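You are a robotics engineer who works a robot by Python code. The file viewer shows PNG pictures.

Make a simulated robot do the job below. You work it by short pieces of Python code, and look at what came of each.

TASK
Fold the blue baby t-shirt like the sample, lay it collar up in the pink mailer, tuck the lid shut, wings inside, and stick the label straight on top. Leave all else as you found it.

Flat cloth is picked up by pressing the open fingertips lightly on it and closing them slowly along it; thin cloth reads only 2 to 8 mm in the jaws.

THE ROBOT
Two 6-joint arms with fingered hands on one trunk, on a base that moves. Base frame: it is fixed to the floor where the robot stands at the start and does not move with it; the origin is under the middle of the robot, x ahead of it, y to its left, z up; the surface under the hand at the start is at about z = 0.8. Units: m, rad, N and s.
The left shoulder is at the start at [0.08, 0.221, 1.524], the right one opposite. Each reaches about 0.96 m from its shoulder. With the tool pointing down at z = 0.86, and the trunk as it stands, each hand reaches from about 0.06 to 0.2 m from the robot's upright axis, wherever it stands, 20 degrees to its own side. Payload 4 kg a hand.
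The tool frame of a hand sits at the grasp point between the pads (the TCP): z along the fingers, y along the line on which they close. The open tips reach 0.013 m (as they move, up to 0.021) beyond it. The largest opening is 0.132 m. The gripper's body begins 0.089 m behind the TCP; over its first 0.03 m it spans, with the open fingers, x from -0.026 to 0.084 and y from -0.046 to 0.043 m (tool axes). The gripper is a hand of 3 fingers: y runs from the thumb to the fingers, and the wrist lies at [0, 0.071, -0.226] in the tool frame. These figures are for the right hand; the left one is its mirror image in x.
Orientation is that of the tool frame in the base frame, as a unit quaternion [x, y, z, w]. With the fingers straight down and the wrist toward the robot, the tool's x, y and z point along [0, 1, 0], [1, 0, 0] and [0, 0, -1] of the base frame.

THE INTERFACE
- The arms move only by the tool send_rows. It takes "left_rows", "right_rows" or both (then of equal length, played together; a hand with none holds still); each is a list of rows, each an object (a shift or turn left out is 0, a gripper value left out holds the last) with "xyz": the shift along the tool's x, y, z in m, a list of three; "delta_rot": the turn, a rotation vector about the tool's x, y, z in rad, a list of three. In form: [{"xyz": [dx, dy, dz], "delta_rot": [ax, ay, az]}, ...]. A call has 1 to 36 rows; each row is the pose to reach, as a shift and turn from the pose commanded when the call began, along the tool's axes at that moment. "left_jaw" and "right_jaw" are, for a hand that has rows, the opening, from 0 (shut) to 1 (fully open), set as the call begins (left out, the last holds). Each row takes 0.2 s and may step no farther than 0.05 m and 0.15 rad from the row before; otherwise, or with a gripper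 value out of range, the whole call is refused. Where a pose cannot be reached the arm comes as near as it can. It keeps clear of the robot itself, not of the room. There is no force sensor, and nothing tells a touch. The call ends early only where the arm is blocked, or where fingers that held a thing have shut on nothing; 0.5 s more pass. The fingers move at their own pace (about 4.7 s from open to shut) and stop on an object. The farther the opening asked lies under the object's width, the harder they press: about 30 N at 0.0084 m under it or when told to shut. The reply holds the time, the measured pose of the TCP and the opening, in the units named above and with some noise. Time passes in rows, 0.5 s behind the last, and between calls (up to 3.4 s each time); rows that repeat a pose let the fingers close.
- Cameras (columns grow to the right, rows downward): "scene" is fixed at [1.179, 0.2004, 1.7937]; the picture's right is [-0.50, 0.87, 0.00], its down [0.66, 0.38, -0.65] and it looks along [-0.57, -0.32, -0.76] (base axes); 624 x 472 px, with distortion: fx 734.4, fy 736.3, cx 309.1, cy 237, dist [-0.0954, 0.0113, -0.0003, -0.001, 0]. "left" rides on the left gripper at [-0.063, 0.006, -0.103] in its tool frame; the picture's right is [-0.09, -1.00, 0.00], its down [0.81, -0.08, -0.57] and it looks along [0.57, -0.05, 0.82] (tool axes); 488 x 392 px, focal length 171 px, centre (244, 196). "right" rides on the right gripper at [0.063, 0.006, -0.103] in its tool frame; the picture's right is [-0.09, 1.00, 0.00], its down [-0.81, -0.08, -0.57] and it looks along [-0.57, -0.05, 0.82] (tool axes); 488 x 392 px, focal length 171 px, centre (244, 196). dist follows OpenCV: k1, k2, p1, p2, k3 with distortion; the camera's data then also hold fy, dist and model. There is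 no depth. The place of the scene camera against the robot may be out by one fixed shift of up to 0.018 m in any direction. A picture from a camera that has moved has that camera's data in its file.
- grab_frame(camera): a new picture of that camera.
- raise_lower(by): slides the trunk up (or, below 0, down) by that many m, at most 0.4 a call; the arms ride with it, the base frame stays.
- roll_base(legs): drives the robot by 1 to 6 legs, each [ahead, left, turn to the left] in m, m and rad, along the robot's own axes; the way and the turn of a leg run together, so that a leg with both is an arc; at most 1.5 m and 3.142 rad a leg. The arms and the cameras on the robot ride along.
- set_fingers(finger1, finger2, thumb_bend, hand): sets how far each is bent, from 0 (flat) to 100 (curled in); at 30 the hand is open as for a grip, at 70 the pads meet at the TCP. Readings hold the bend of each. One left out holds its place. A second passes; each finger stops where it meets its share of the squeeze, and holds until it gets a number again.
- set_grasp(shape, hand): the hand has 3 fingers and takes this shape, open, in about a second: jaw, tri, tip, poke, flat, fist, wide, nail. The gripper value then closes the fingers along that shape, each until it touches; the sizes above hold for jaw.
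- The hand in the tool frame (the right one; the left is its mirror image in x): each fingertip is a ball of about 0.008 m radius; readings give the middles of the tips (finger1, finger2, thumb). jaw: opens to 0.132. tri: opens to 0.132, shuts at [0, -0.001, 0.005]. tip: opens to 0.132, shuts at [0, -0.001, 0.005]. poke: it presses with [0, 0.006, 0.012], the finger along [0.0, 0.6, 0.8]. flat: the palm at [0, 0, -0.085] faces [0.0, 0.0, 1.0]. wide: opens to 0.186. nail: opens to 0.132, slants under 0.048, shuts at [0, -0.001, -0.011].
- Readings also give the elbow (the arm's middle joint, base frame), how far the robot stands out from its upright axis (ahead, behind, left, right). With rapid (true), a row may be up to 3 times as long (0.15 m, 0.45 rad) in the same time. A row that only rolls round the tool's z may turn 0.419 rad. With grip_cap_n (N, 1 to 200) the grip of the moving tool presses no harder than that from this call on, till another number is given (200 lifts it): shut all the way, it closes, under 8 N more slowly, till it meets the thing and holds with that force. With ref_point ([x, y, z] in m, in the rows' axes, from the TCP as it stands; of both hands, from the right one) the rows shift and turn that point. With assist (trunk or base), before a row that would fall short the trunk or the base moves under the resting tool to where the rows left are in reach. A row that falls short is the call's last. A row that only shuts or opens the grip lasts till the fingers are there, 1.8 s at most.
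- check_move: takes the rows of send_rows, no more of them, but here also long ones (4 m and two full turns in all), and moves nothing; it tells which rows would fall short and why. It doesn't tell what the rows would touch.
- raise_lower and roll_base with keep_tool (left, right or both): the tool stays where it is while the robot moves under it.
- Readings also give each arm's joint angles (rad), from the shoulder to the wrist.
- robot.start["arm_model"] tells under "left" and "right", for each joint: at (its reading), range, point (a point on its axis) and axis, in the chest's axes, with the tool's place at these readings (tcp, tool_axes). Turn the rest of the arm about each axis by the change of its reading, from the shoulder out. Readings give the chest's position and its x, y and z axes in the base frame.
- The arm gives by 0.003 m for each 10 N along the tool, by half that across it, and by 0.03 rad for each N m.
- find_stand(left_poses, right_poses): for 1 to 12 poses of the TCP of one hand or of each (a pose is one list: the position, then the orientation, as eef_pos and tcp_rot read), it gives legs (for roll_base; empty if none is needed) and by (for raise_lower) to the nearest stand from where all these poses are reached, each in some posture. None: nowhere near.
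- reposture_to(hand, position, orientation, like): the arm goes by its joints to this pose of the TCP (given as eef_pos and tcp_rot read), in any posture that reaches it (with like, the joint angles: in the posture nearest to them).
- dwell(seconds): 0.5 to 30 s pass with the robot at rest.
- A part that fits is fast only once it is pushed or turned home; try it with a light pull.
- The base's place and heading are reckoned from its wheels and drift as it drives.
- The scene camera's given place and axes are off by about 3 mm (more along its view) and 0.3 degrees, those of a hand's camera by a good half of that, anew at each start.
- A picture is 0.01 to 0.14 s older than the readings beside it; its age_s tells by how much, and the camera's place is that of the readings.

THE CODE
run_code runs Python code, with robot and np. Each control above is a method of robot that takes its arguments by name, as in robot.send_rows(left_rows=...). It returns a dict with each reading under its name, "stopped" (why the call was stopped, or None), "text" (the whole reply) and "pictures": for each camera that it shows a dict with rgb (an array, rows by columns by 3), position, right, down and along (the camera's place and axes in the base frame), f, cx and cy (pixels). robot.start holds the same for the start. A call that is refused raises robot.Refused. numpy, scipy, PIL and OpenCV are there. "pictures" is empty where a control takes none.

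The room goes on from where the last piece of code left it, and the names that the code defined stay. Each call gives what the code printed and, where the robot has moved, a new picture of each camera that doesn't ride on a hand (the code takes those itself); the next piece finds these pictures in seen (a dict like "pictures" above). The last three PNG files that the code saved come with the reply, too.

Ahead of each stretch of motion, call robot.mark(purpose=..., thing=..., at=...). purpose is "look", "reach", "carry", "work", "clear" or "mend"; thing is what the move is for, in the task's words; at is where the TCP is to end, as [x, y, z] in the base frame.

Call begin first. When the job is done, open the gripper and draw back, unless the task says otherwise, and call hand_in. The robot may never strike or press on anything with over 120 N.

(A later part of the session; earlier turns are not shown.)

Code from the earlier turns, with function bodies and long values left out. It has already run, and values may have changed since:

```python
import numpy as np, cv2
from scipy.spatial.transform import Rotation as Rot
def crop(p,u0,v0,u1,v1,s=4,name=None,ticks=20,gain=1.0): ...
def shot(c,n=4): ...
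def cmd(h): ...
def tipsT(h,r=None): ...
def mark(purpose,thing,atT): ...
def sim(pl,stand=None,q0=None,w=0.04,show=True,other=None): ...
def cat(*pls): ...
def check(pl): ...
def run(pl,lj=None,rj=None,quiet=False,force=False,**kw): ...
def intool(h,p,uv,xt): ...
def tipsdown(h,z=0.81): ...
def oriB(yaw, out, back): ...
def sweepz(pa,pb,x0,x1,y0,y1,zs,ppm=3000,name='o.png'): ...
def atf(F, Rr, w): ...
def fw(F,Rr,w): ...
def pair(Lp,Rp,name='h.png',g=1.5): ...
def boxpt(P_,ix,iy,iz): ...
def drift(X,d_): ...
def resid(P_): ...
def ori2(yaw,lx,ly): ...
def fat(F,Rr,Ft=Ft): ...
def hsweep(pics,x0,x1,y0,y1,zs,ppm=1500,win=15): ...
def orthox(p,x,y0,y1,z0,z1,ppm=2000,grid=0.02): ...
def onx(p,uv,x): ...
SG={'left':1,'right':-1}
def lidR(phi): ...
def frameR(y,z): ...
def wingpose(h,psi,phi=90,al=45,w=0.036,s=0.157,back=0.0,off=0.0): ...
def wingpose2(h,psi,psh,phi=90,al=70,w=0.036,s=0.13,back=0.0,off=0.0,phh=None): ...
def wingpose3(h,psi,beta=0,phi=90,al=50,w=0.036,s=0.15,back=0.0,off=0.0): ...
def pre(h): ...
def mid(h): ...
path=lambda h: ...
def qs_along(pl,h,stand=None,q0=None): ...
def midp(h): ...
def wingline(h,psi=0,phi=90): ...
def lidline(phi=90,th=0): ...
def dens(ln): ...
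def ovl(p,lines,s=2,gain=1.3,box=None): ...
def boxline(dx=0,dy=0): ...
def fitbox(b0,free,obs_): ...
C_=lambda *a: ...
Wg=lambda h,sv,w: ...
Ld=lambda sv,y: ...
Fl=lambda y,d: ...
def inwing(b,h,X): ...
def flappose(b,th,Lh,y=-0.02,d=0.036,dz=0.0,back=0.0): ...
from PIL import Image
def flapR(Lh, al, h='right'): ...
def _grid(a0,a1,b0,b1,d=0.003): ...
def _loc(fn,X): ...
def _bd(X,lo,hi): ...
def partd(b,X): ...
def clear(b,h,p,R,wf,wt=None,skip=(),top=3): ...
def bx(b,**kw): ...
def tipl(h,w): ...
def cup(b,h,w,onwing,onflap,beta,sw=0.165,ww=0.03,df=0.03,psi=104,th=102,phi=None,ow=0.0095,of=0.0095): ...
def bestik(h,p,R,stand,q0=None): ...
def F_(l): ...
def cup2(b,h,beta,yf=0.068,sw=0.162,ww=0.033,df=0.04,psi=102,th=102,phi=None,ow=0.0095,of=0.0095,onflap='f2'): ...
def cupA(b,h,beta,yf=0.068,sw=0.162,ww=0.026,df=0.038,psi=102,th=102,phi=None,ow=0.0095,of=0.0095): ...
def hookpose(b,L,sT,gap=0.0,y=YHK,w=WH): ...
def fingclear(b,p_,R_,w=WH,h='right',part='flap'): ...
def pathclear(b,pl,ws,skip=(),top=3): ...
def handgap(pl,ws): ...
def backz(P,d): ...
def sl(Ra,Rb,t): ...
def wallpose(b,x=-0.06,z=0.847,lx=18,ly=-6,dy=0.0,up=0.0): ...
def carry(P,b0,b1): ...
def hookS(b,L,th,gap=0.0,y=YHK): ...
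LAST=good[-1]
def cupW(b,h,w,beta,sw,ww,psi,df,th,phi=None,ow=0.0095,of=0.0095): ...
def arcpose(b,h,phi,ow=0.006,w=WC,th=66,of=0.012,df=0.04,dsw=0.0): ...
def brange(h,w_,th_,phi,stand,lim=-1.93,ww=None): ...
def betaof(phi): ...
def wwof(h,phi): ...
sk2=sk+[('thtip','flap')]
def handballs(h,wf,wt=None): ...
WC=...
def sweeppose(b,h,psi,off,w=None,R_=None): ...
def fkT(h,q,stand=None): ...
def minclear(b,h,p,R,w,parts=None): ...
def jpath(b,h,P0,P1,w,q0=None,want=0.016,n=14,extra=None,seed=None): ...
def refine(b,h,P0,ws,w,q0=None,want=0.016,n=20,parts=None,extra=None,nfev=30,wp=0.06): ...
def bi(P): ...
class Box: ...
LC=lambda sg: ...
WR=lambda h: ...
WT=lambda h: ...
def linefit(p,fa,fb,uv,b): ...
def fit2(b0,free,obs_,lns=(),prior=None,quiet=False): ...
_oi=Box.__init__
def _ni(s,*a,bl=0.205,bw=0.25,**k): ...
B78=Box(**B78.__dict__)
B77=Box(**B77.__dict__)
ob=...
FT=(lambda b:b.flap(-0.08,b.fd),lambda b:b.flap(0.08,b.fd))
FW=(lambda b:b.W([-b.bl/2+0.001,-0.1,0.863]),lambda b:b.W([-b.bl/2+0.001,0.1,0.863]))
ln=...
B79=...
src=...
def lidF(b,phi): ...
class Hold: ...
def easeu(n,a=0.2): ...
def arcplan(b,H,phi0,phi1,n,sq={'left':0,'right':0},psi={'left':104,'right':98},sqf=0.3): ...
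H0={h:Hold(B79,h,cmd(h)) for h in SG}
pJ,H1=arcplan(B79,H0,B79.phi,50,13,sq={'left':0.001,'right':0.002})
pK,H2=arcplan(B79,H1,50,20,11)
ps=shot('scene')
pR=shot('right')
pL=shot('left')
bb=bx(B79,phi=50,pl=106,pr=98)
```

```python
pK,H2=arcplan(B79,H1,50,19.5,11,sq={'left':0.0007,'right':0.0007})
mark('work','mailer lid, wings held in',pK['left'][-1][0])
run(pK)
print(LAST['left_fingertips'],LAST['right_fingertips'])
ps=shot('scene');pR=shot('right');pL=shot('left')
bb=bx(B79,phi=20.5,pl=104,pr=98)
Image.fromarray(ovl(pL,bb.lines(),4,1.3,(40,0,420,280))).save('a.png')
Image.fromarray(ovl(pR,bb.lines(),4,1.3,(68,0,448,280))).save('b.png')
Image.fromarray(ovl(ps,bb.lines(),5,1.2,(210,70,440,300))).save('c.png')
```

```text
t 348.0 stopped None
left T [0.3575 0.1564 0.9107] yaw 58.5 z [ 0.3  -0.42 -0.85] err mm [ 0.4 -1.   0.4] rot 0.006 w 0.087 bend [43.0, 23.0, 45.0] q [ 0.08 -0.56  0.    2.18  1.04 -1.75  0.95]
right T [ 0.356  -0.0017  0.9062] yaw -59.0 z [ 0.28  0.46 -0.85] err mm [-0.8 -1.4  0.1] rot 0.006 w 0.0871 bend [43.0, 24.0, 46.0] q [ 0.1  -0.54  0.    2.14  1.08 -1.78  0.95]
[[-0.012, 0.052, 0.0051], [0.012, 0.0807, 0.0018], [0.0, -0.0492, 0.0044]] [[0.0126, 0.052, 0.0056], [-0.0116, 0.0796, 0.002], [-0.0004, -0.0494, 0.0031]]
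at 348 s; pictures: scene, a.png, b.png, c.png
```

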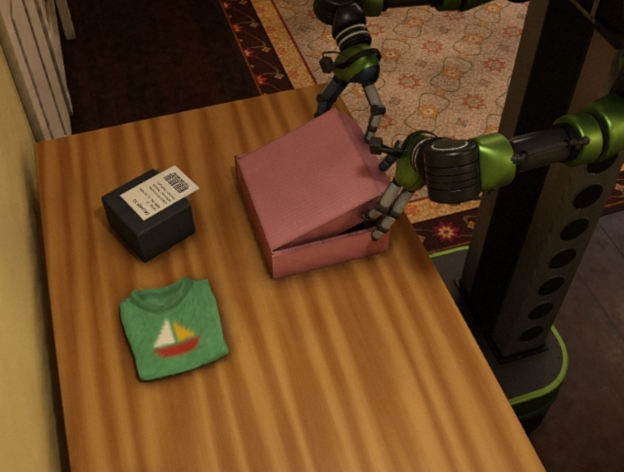

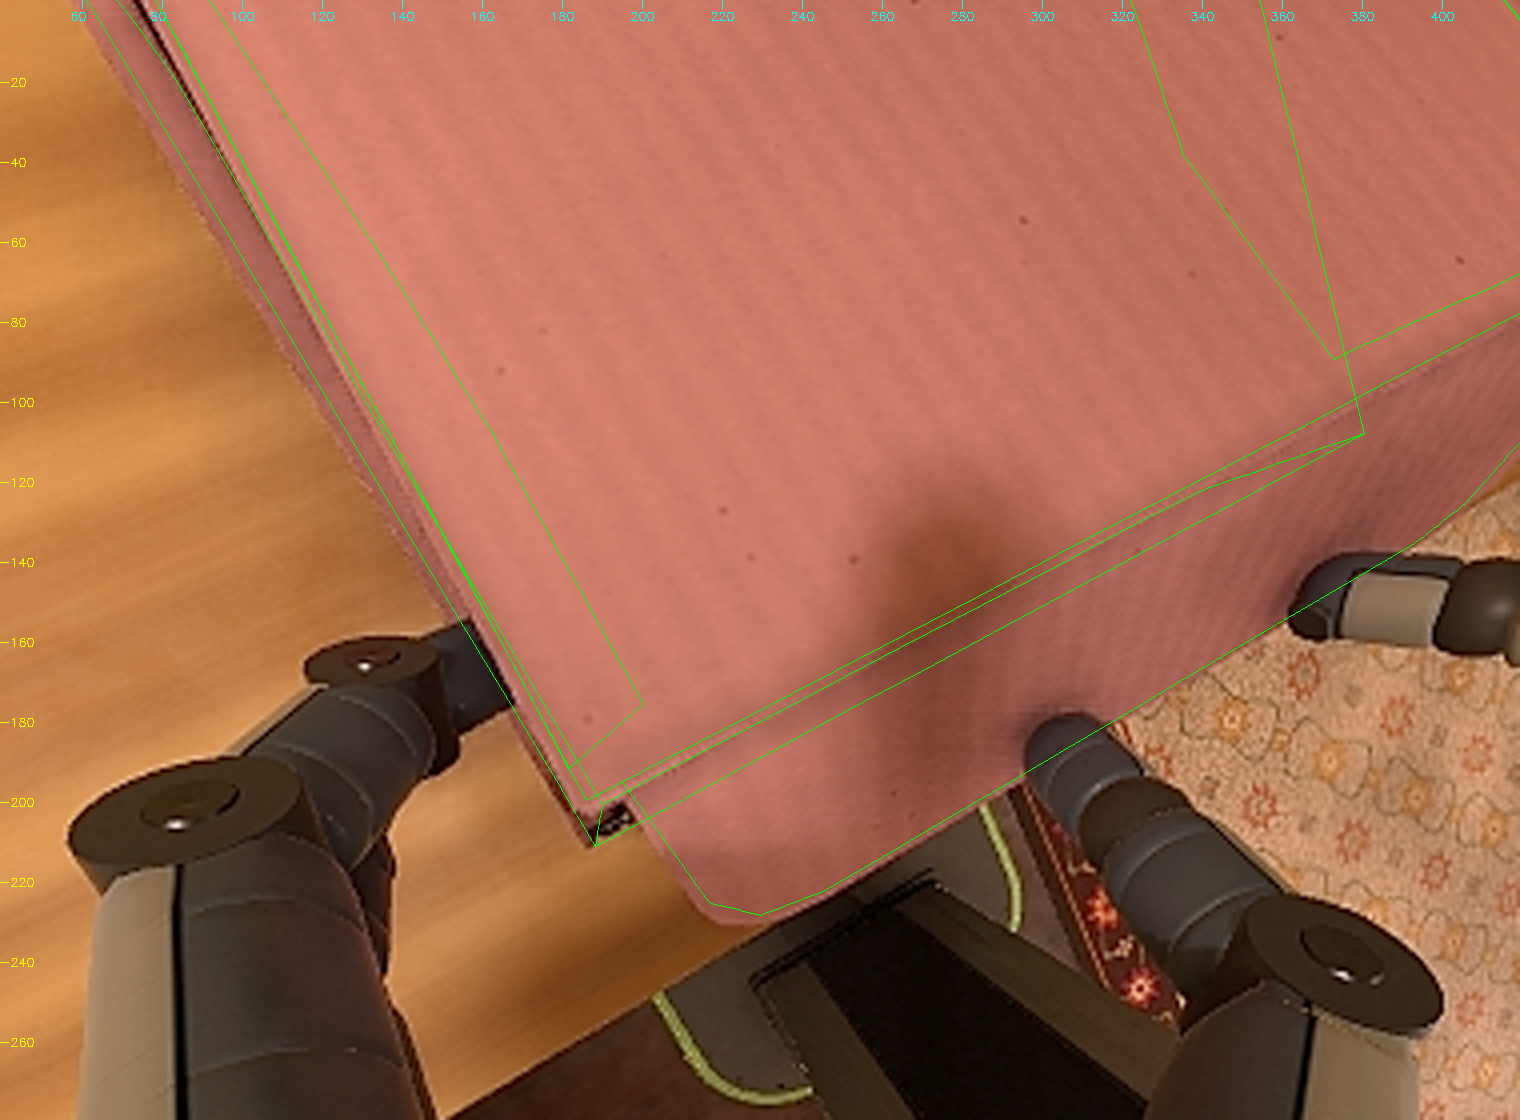

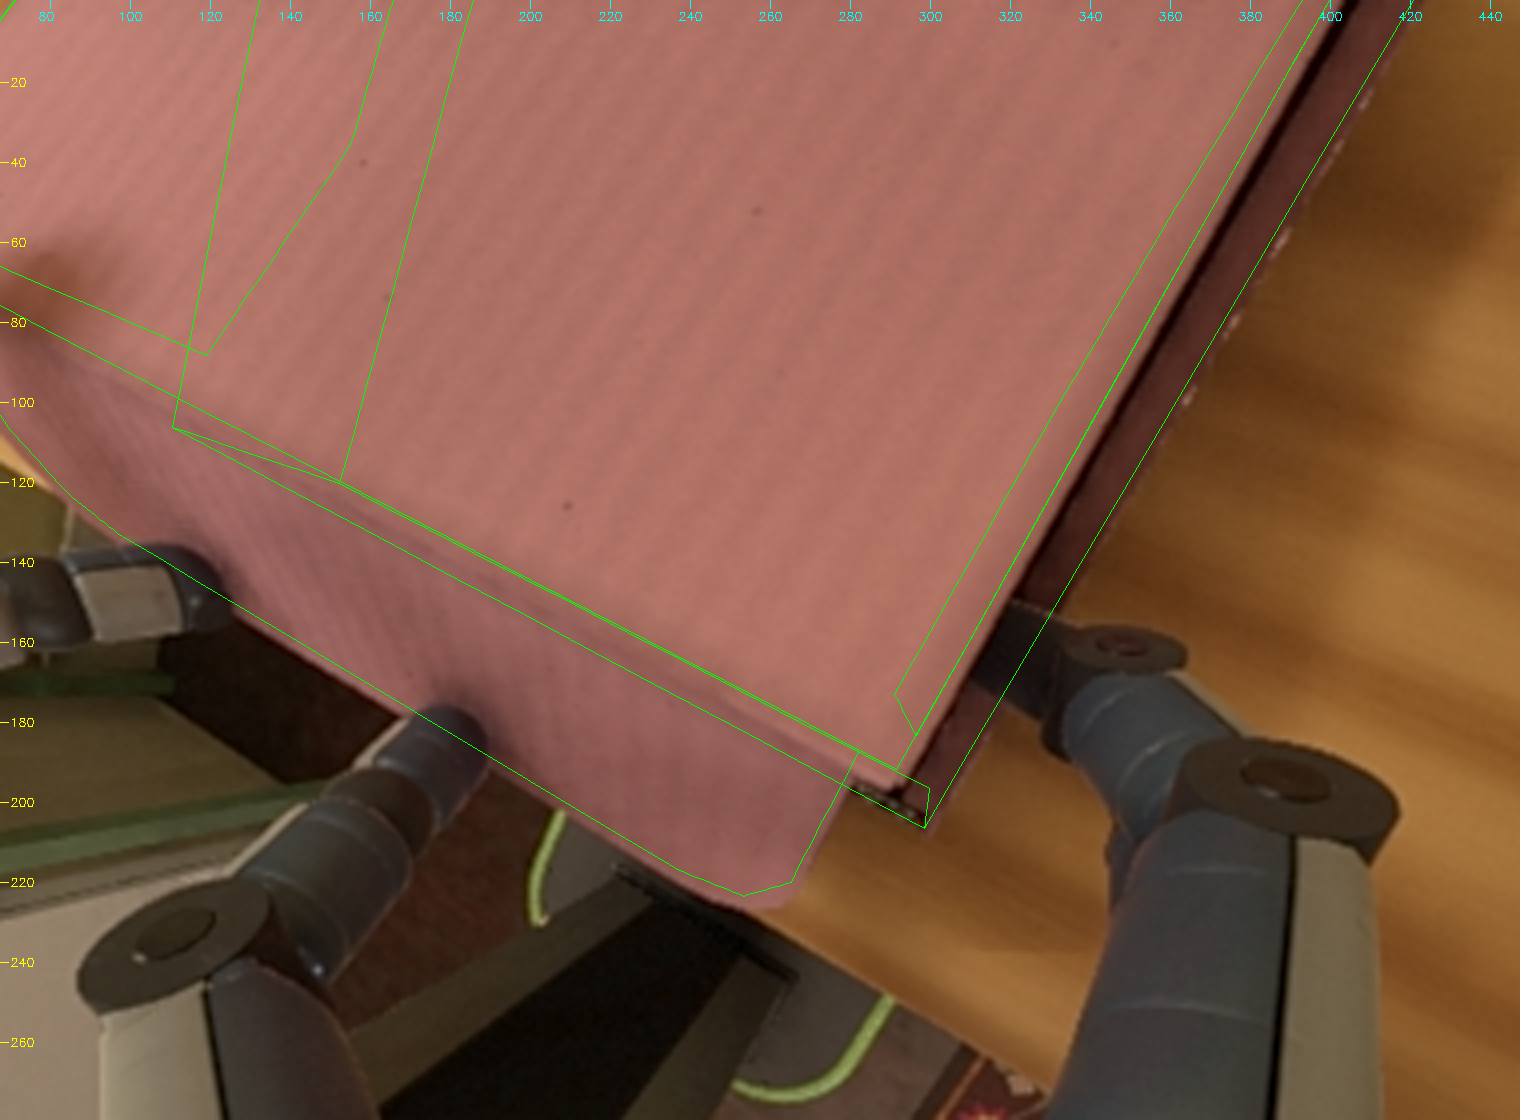

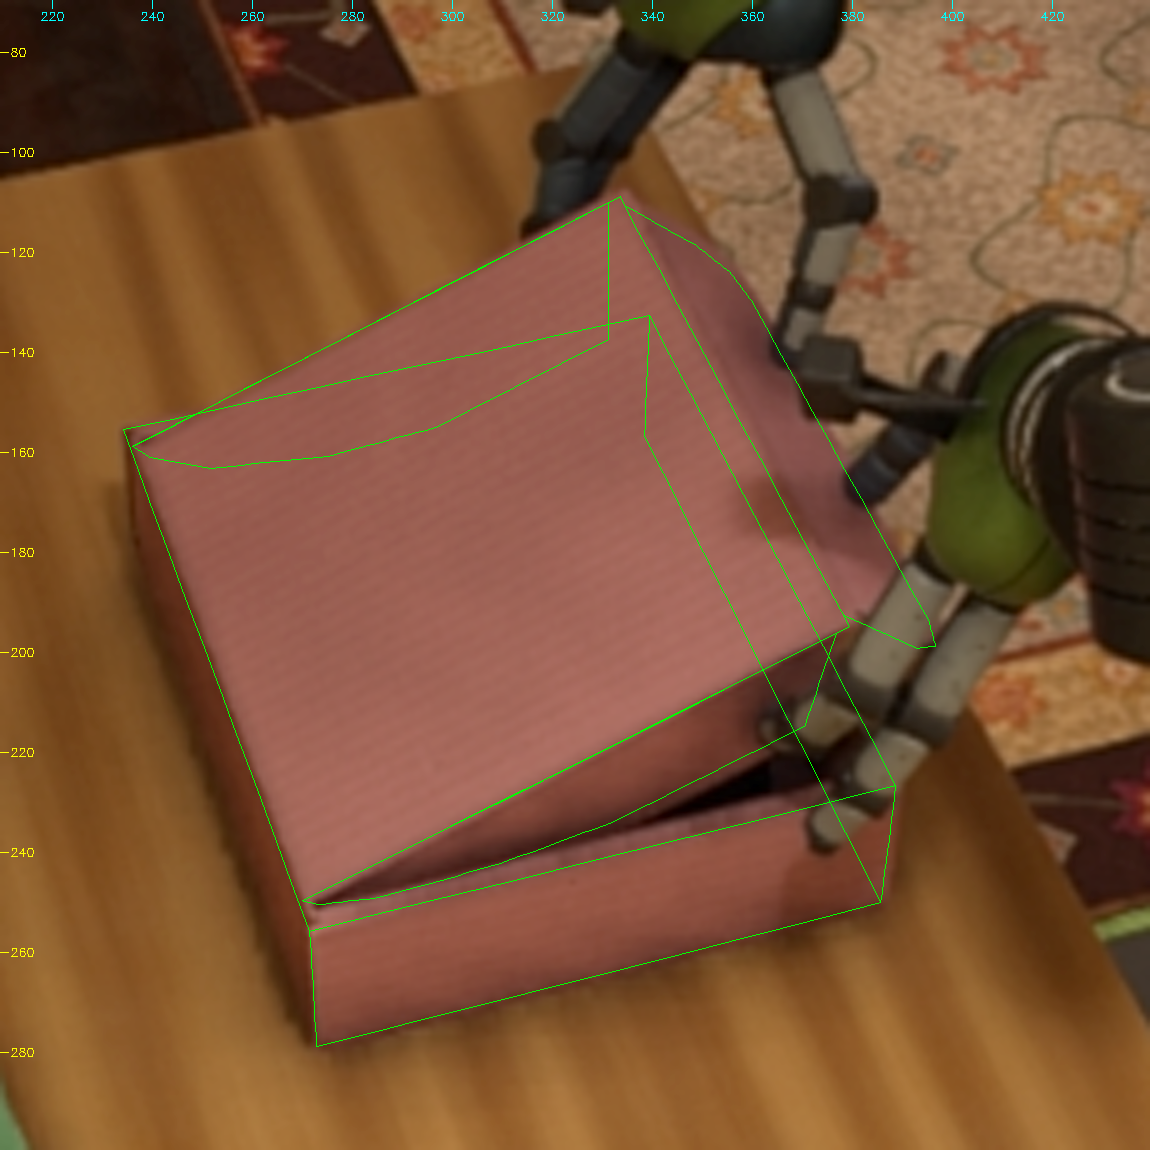

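```python
Image.fromarray(np.concatenate([np.ascontiguousarray(crop(pL,165,170,255,240,10,None,ticks=5,gain=1.4)),np.ascontiguousarray(crop(pR,230,165,320,235,10,None,ticks=5,gain=1.4))],1)).save('a.png')
Image.fromarray(np.concatenate([np.ascontiguousarray(crop(pL,0,0,488,392,2,None,ticks=40,gain=1.2)),np.ascontiguousarray(crop(pR,0,0,488,392,2,None,ticks=40,gain=1.2))],1)).save('b.png')
Image.fromarray(np.ascontiguousarray(crop(ps,225,95,405,290,7,None,ticks=10,gain=1.2))).save('c.png')
PL348,PR348,PS348=pL,pR,ps
```

```text
at 348 s; pictures: a.png, b.png, c.png
```

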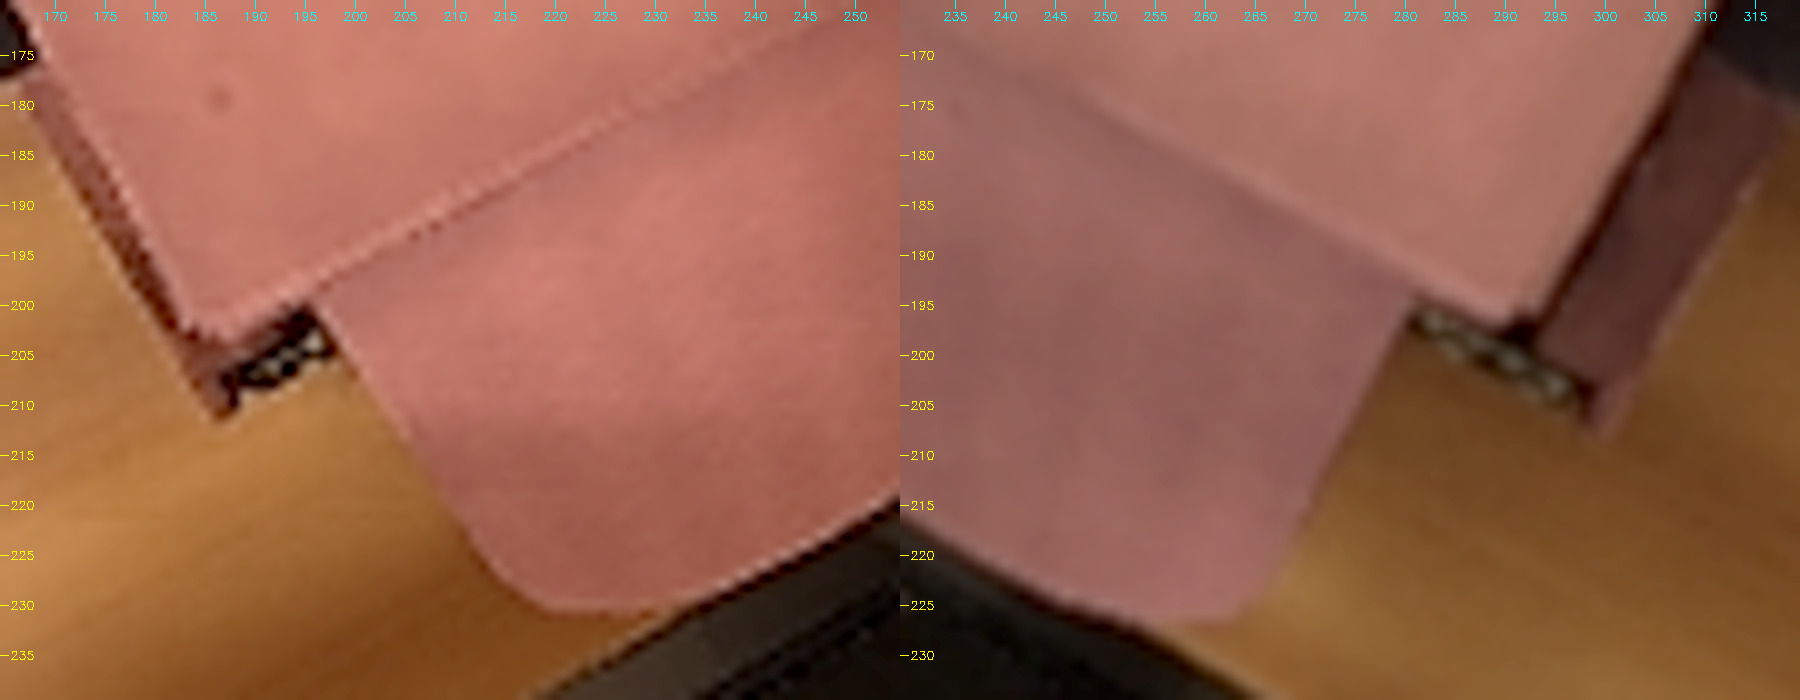

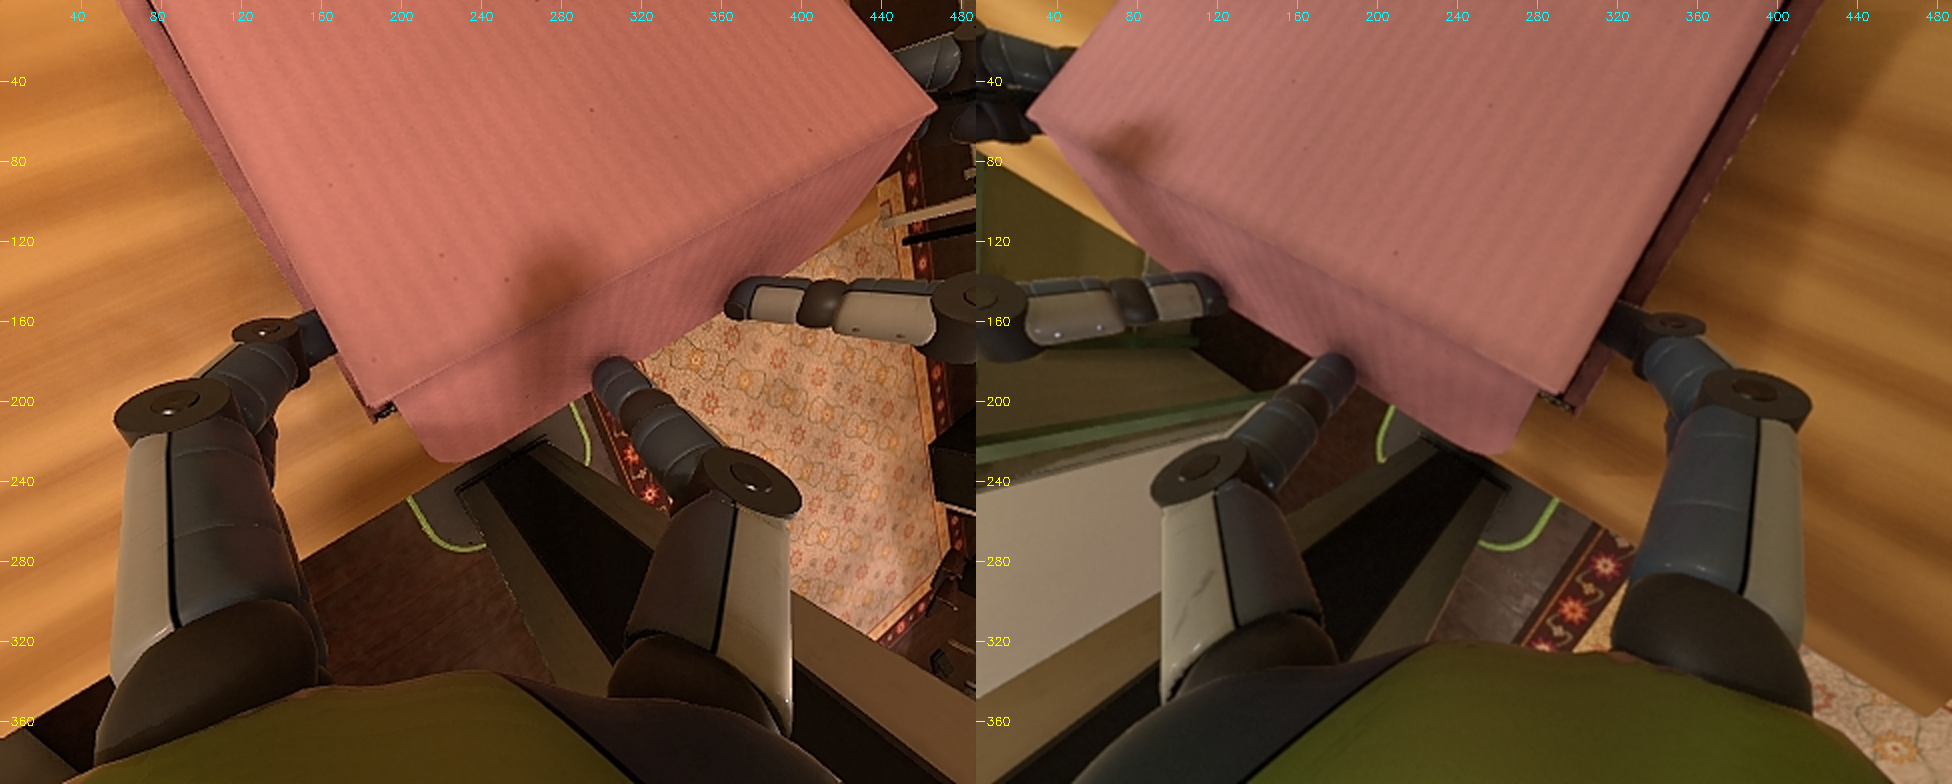

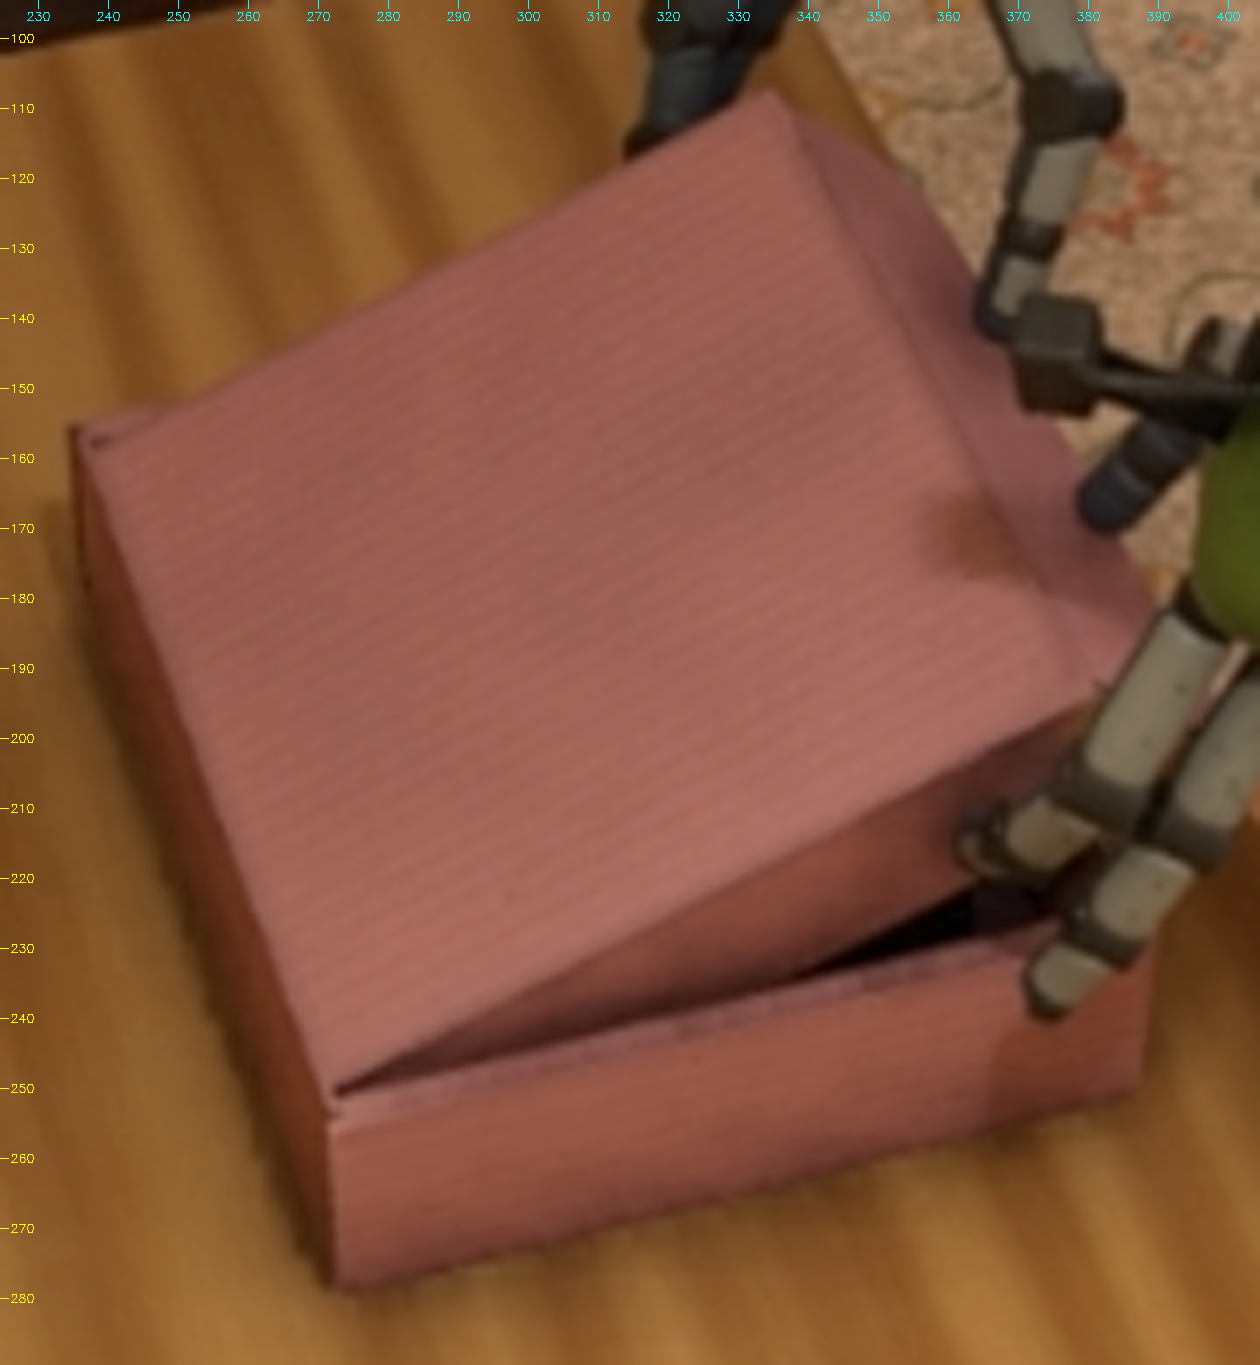

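```python
LO=lambda sg:(lambda b:b.lid(b.LL+0.001,sg*(b.yw+0.0007),n=-0.001))
ob=[(ps,C_(1,1,1),(271.3,255.5)),(ps,C_(1,1,0),(272.5,279)),(ps,C_(0,1,0),(387,250.8)),(ps,C_(1,0,1),(234.3,155.3)),(ps,LO(-1),(334.8,107.2)),
(pL,LO(1),(185.5,203.5)),(pL,LO(-1),(468,53)),(pL,C_(0,1,1),(186.5,211.3)),(pR,LO(-1),(290.5,197.2)),(pR,LO(1),(25.5,57.5)),(pR,C_(0,0,1),(299.5,208.3))]
FT=(lambda b:b.flap(-0.08,b.fd,off=0.001),lambda b:b.flap(0.08,b.fd,off=0.001))
ln=[(pL,*FT,(250,221.5)),(pL,*FT,(340,168.5)),(pR,*FT,(232,217.5)),(pR,*FT,(150,168))]
B80=fit2(bx(B79,phi=20.5),['cx','cy','yaw','phi','th','LL','bl'],ob,ln,prior={'LL':0.0015,'bl':0.0015})
for h in SG:
    o,E=lidF(B80,B80.phi);print(h,((np.array(tipsT(h))-o)@E).round(4).tolist(),_loc(lambda a,c,n:B80.flap(a,c,off=n),np.array(tipsT(h))[2:]).round(4))
src=r'''
def pushplan(b,H,phi0,phi1,tgt,n,psi={'left':104,'right':98},db=0.0,via=None):
    """tgt[h]=(s,n) of the thumb tip in lid coordinates"""
    pl={};H2={}
    for h in H:
        k=H[h].copy();rows=[];t0=k.thumb();D=np.linalg.norm(k.t-k.a);e0=0
        for e in easeu(n,0.25):
            s_,n_=np.array([t0[0],t0[2]])*(1-e)+np.array(tgt[h])*e
            if via: s_,n_=via(h,e,s_,n_)
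            for it in range(2):
                ds,dn=s_-k.c[0],n_-k.c[2];u2=np.array([ds,-SG[h]*np.sqrt(D*D-ds*ds-dn*dn),dn])/D;u=k.u()
                ax=np.cross(u,u2);k.turn(ax/max(1e-9,np.linalg.norm(ax))*np.arcsin(np.linalg.norm(ax)),psi[h])
            k.beta(db*(e-e0),psi[h]);e0=e
            rows.append(k.pose(b,phi0+(phi1-phi0)*e))
        pl[h]=rows;H2[h]=k
    return pl,H2
def thumbat(b,th,d,off=0.009):
    a=np.radians(th);return (b.LL+d*np.cos(a)+off*np.sin(a),d*np.sin(a)-off*np.cos(a))
'''
exec(src)
H3={h:Hold(B80,h,cmd(h)) for h in SG}
for h in SG: print(H3[h].c.round(4),H3[h].thumb().round(4))
pM,H4=pushplan(B80,H3,B80.phi,B80.phi-0.5,{h:thumbat(B80,85,0.036) for h in SG},6)
pN,H5=pushplan(B80,H4,B80.phi-0.5,19.5,{h:thumbat(B80,105,0.035) for h in SG},5)
pO,H6=pushplan(B80,H5,19.5,13,{h:thumbat(B80,103,0.035) for h in SG},6,db=3)
for h in SG: print(H4[h].c.round(4),H4[h].thumb().round(4),H6[h].c.round(4),H6[h].thumb().round(4))
pl=cat(pM,pN,pO);sim(pl,w=0.08);handgap(pl,{'left':0.085,'right':0.085});print(check(pl))
for h in SG: print(F_(clear(bx(B80,phi=13,th=103,pl=104,pr=98),h,*pO[h][-1],0.085,skip=sk2,top=5)))
```

```text
{'cx': (0.4543, 0.0006), 'cy': (0.0795, 0.0004), 'yaw': (-0.1, 0.1), 'phi': (20.7, 0.1), 'th': (62.7, 0.8), 'LL': (0.1988, 0.0007), 'bl': (0.2046, 0.001)} [ 0.2  0.1  0.3 -0.3 -1.1 -0.8  0.   0.  -0.5  0.3  0.4 -0.1 -0.4  1.9  1.5  0.1  0.5 -0.6 -1.  -1.  -0.9 -0.7  0.5  0.4 -0.4 -0.5  0.6  0.2]
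left [[0.1626, 0.1133, 0.0239], [0.1627, 0.1472, 0.04], [0.2265, 0.034, 0.0283]] [[0.034  0.0378 0.0116]]
right [[0.1612, -0.1173, 0.0312], [0.1625, -0.1498, 0.0485], [0.2277, -0.0395, 0.0298]] [[-0.0395  0.0397  0.012 ]]
[0.1627 0.1141 0.0244] [0.2269 0.0351 0.029 ]
[ 0.1603 -0.1157  0.0312] [ 0.227  -0.0383  0.0294]
[0.1642 0.1142 0.024 ] [0.2109 0.0243 0.0351] [0.1653 0.1143 0.0239] [0.1997 0.0191 0.0361]
[ 0.1619 -0.1158  0.0309] [ 0.2109 -0.0261  0.0351] [ 0.163  -0.1158  0.0306] [ 0.1997 -0.0205  0.0361]
rows 17 {'left-box': (0.028, (16, 'f2d')), 'right-box': (0.022, (16, 'f2d')), 'arms': (0.015, (10, 'thm', 'thm'))}
  left ikerr 0.0000 min [-0.38 -0.68  2.18  0.78 -1.74  0.97] max [ 0.06 -0.55  2.24  1.03 -1.01  1.3 ] end [-0.38 -0.68  2.18  0.79 -1.01  1.22] maxstep 0.08
  right ikerr 0.0000 min [-0.33 -0.67  2.14  0.85 -1.76  0.97] max [ 0.09 -0.53  2.22  1.08 -1.05  1.29] end [-0.33 -0.67  2.15  0.86 -1.05  1.19] maxstep 0.08
hand gap 0.007 at 10
True
[('f1d-wl', -1.5), ('f1m-lid', 0.2), ('f1m-wl', 1.1), ('f1d-lid', 2.2), ('thd-flap', 3.0)]
[('f1d-wr', -0.4), ('f1tip-walls', 0.9), ('thd-flap', 1.6), ('thtip-walls', 2.1), ('f1m-lid', 4.3)]
at 348 s; pictures: scene
```

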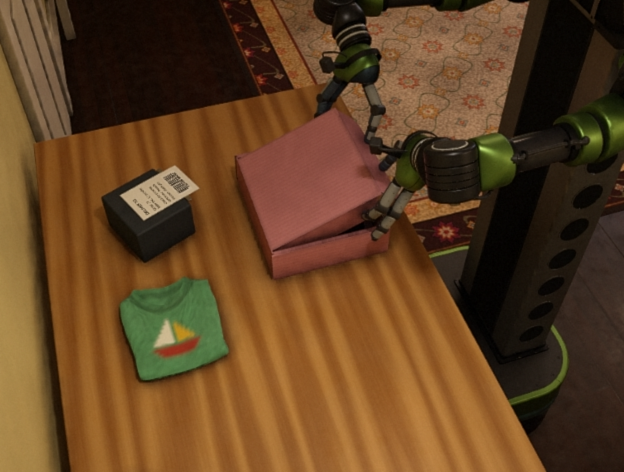

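```python
_hb=handballs
def gap2(pl):
    o=[]
    for i in range(len(pl['left'])):
        X={}
        for h in pl:
            Cc,r,nm=_hb(h,0.087,0.08);X[h]=(pl[h][i][0]+pl[h][i][1].apply(Cc),r)
        Dm=np.linalg.norm(X['left'][0][:,None]-X['right'][0][None],axis=2)-X['left'][1][:,None]-X['right'][1][None]
        a,b_=np.unravel_index(Dm.argmin(),Dm.shape);o.append((round(float(Dm.min()),4),nm[a],nm[b_],i))
    return min(o)
for db in (0,-12,-20):
    pM,H4=pushplan(B80,H3,B80.phi,B80.phi-0.5,{h:thumbat(B80,85,0.036) for h in SG},6,db=db*0.6)
    pN,H5=pushplan(B80,H4,B80.phi-0.5,19.5,{h:thumbat(B80,105,0.035) for h in SG},5,db=db*0.4)
    pO,H6=pushplan(B80,H5,19.5,13,{h:thumbat(B80,103,0.035) for h in SG},6,db=5)
    pl=cat(pM,pN,pO);print(db,gap2(pl));sim(pl,w=0.08)
    for h in SG: print(pO[h][-1][1].apply([0,0,1]).round(2),F_(clear(bx(B80,phi=13,th=103,pl=104,pr=98),h,*pO[h][-1],0.087,0.08,skip=sk2,top=6)))
```

```text
0 (0.0101, 'thd', 'thd', 10)
rows 17 {'left-box': (0.029, (16, 'f2d')), 'right-box': (0.022, (16, 'f2d')), 'arms': (0.015, (10, 'thm', 'thm'))}
  left ikerr 0.0000 min [-0.38 -0.67  2.18  0.76 -1.74  0.97] max [ 0.06 -0.55  2.24  1.03 -1.05  1.3 ] end [-0.38 -0.67  2.18  0.76 -1.05  1.27] maxstep 0.08
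  right ikerr 0.0000 min [-0.33 -0.65  2.14  0.83 -1.76  0.97] max [ 0.09 -0.53  2.22  1.08 -1.09  1.29] end [-0.33 -0.65  2.16  0.83 -1.09  1.24] maxstep 0.08
[ 0.49 -0.14 -0.86] [('f1d-wl', -0.8), ('f1m-lid', 0.2), ('f1m-wl', 1.2), ('thd-flap', 2.1), ('f1d-lid', 2.2), ('thtip-walls', 2.9)]
[ 0.46  0.18 -0.87] [('f1d-wr', 0.4), ('f1tip-walls', 0.9), ('thd-flap', 0.9), ('thtip-walls', 1.9), ('f1m-lid', 4.2), ('f1m-wr', 4.8)]
-12 (0.0124, 'thd', 'thd', 10)
rows 17 {'left-box': (0.024, (16, 'f2d')), 'right-box': (0.018, (16, 'f2d')), 'right-table': (0.048, (16, 'f2d')), 'arms': (0.017, (10, 'thm', 'thm'))}
  left ikerr 0.0000 min [-0.36 -0.75  2.12  0.97 -1.73  0.91] max [ 0.06 -0.55  2.2   1.04 -0.85  0.96] end [-0.36 -0.75  2.12  0.98 -0.85  0.91] maxstep 0.11
  right ikerr 0.0000 min [-0.31 -0.73  2.1   1.03 -1.76  0.89] max [ 0.09 -0.54  2.17  1.08 -0.89  0.96] end [-0.31 -0.73  2.1   1.05 -0.89  0.89] maxstep 0.11
[ 0.64 -0.21 -0.74] [('f1d-wl', 0.0), ('thtip-walls', 3.0), ('thd-flap', 3.1), ('f1m-lid', 3.5), ('f1m-wl', 4.2), ('f1d-lid', 5.8)]
[ 0.62  0.24 -0.75] [('f1tip-walls', -0.1), ('f1d-wr', 0.9), ('thd-flap', 1.7), ('thtip-walls', 2.2), ('f1d-walls', 3.8), ('thd-walls', 6.8)]
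-20 (0.0137, 'thd', 'thd', 10)
rows 17 {'left-box': (0.021, (16, 'f2d')), 'right-box': (0.015, (16, 'f2d')), 'right-table': (0.045, (16, 'f2d')), 'arms': (0.018, (10, 'thm', 'thm'))}
  left ikerr 0.0000 min [-0.33 -0.78  2.05  1.04 -1.73  0.59] max [ 0.07 -0.56  2.18  1.2  -0.77  0.95] end [-0.33 -0.77  2.05  1.2  -0.77  0.59] maxstep 0.13
  right ikerr 0.0000 min [-0.29 -0.77  2.03  1.08 -1.76  0.59] max [ 0.1  -0.54  2.15  1.25 -0.81  0.95] end [-0.29 -0.76  2.03  1.25 -0.81  0.59] maxstep 0.13
[ 0.73 -0.26 -0.64] [('f1d-wl', 0.4), ('thtip-walls', 3.0), ('thd-flap', 3.6), ('f1m-wl', 6.1), ('f1tip-walls', 6.4), ('f1m-lid', 6.5)]
[ 0.71  0.28 -0.65] [('f1tip-walls', -0.8), ('f1d-wr', 1.3), ('thd-flap', 2.2), ('f1d-walls', 2.4), ('thtip-walls', 2.4), ('thd-walls', 6.4)]
at 348 s; pictures: none, as the robot has not moved
```

```python
pM,H4=pushplan(B80,H3,B80.phi,B80.phi-0.7,{h:thumbat(B80,85,0.036) for h in SG},6,db=-4)
mark('work','tuck flap of the mailer lid',pM['left'][-1][0])
run(pM)
print(LAST['left_fingertips'],LAST['right_fingertips'])
ps=shot('scene');pR=shot('right');pL=shot('left')
bb=bx(B80,phi=20,th=85)
Image.fromarray(np.concatenate([ovl(pL,bb.lines(),3,1.3,(120,0,488,260)),ovl(pR,bb.lines(),3,1.3,(0,0,368,260))],1)).save('a.png')
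Image.fromarray(ovl(ps,bb.lines(),7,1.2,(225,95,405,290))).save('c.png')
```

```text
t 349.7 stopped None
left T [0.3616 0.1497 0.9022] yaw 67.8 z [ 0.46 -0.3  -0.84] err mm [-0.3 -0.9  0.3] rot 0.002 w 0.0879 bend [43.0, 23.0, 46.0] q [-0.12 -0.67  0.    2.22  0.96 -1.35  1.  ]
right T [0.3602 0.0061 0.8988] yaw -69.2 z [ 0.44  0.33 -0.83] err mm [-1.4 -1.1  0.7] rot 0.007 w 0.0879 bend [43.0, 24.0, 46.0] q [-0.08 -0.66  0.    2.2   1.01 -1.37  0.99]
[[-0.0121, 0.054, 0.0055], [0.012, 0.0807, 0.0018], [0.0, -0.0492, 0.0044]] [[0.0115, 0.0533, 0.0054], [-0.0116, 0.0796, 0.002], [-0.0004, -0.0494, 0.0031]]
at 350 s; pictures: scene, c.png
```

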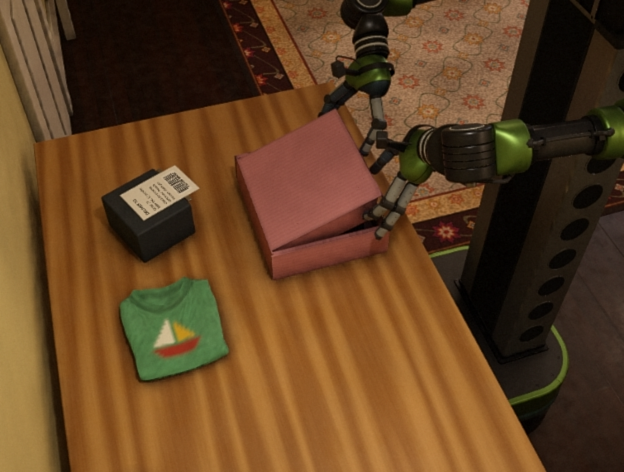

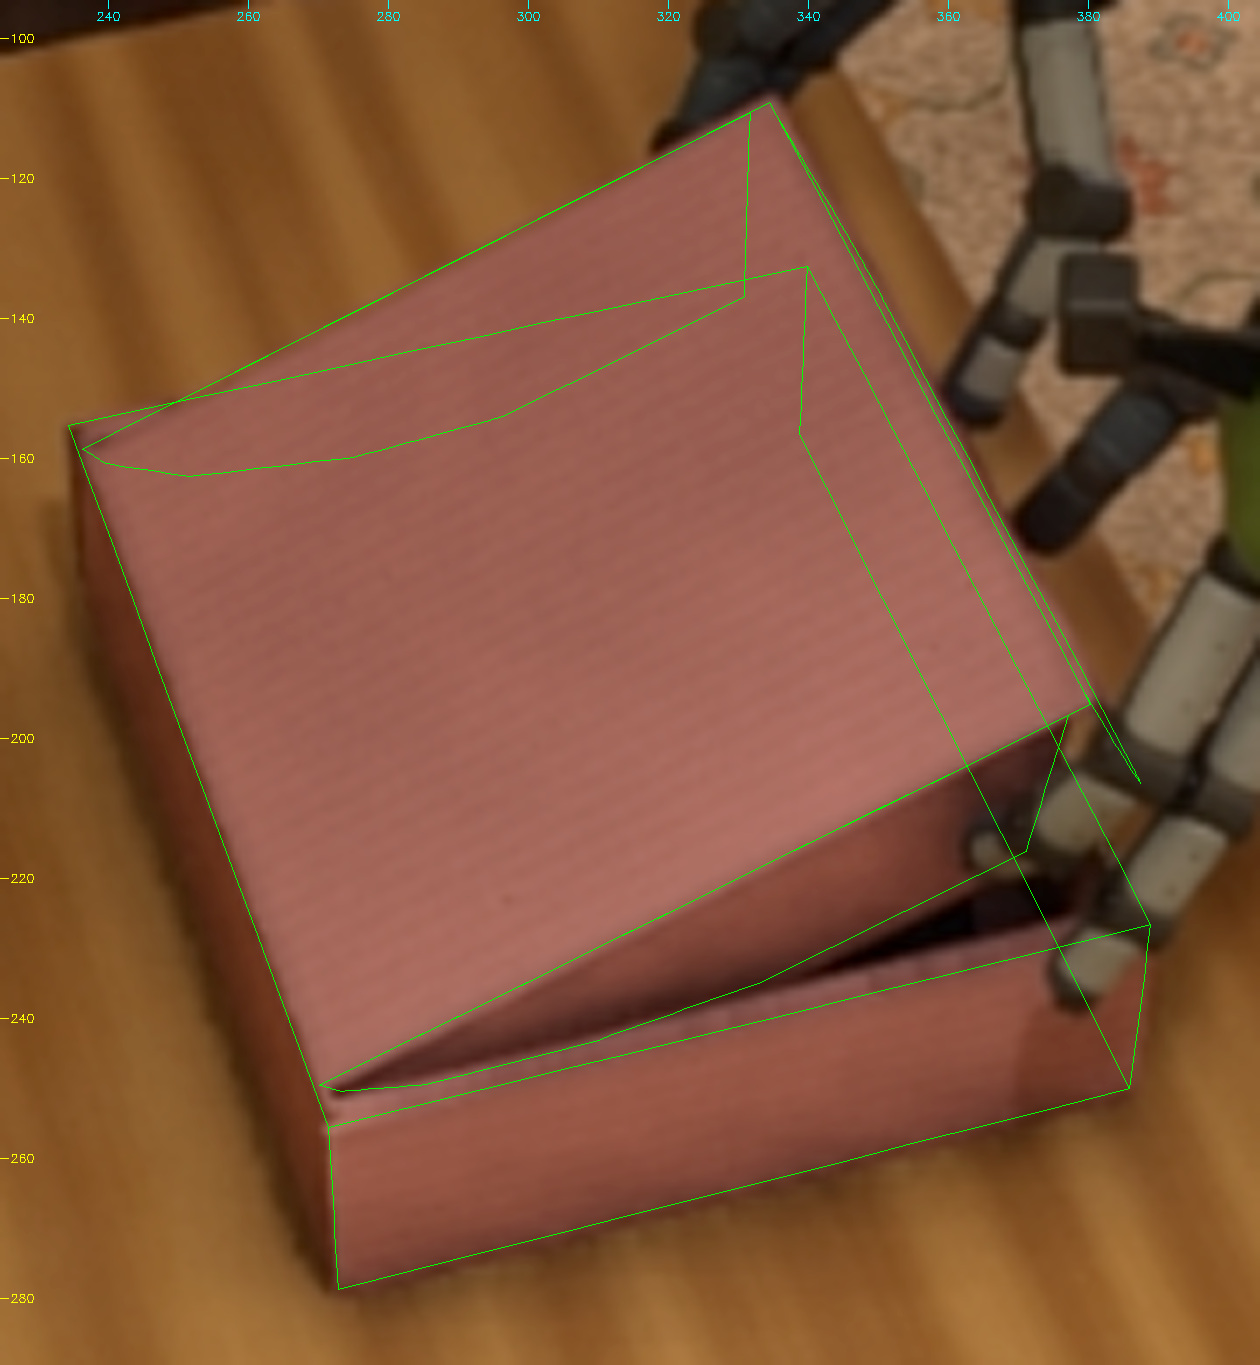

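```python
for h in SG: H4[h].c=H4[h].c-H4[h].m(100)*0.0005
pN,H5=pushplan(B80,H4,B80.phi-0.7,18.8,{h:thumbat(B80,106,0.035) for h in SG},5,db=-2)
mark('work','tuck flap of the mailer lid',pN['left'][-1][0])
run(pN)
print(LAST['left_fingertips'],LAST['right_fingertips'])
ps=shot('scene');pR=shot('right');pL=shot('left')
bb=bx(B80,phi=19,th=104)
Image.fromarray(ovl(pL,bb.lines(),4,1.3,(120,20,488,280))).save('a.png')
Image.fromarray(ovl(pR,bb.lines(),4,1.3,(0,20,368,280))).save('b.png')
Image.fromarray(ovl(ps,bb.lines(),7,1.2,(225,95,405,290))).save('c.png')
```

```text
t 351.3 stopped None
left T [0.366  0.1443 0.8954] yaw 75.4 z [ 0.56 -0.2  -0.81] err mm [-0.5 -1.6  0.4] rot 0.007 w 0.0884 bend [42.0, 23.0, 46.0] q [-0.35 -0.72  0.    2.21  0.87 -0.98  1.14]
right T [0.3646 0.0114 0.8919] yaw -76.9 z [ 0.53  0.22 -0.82] err mm [-1.7 -0.6  0.6] rot 0.007 w 0.0886 bend [42.0, 24.0, 46.0] q [-0.31 -0.72  0.    2.19  0.93 -1.    1.12]
[[-0.0121, 0.054, 0.0055], [0.012, 0.0807, 0.0018], [0.0, -0.0492, 0.0044]] [[0.0124, 0.0537, 0.0053], [-0.0116, 0.0796, 0.002], [-0.0004, -0.0494, 0.0031]]
at 351 s; pictures: scene, a.png, b.png, c.png
```

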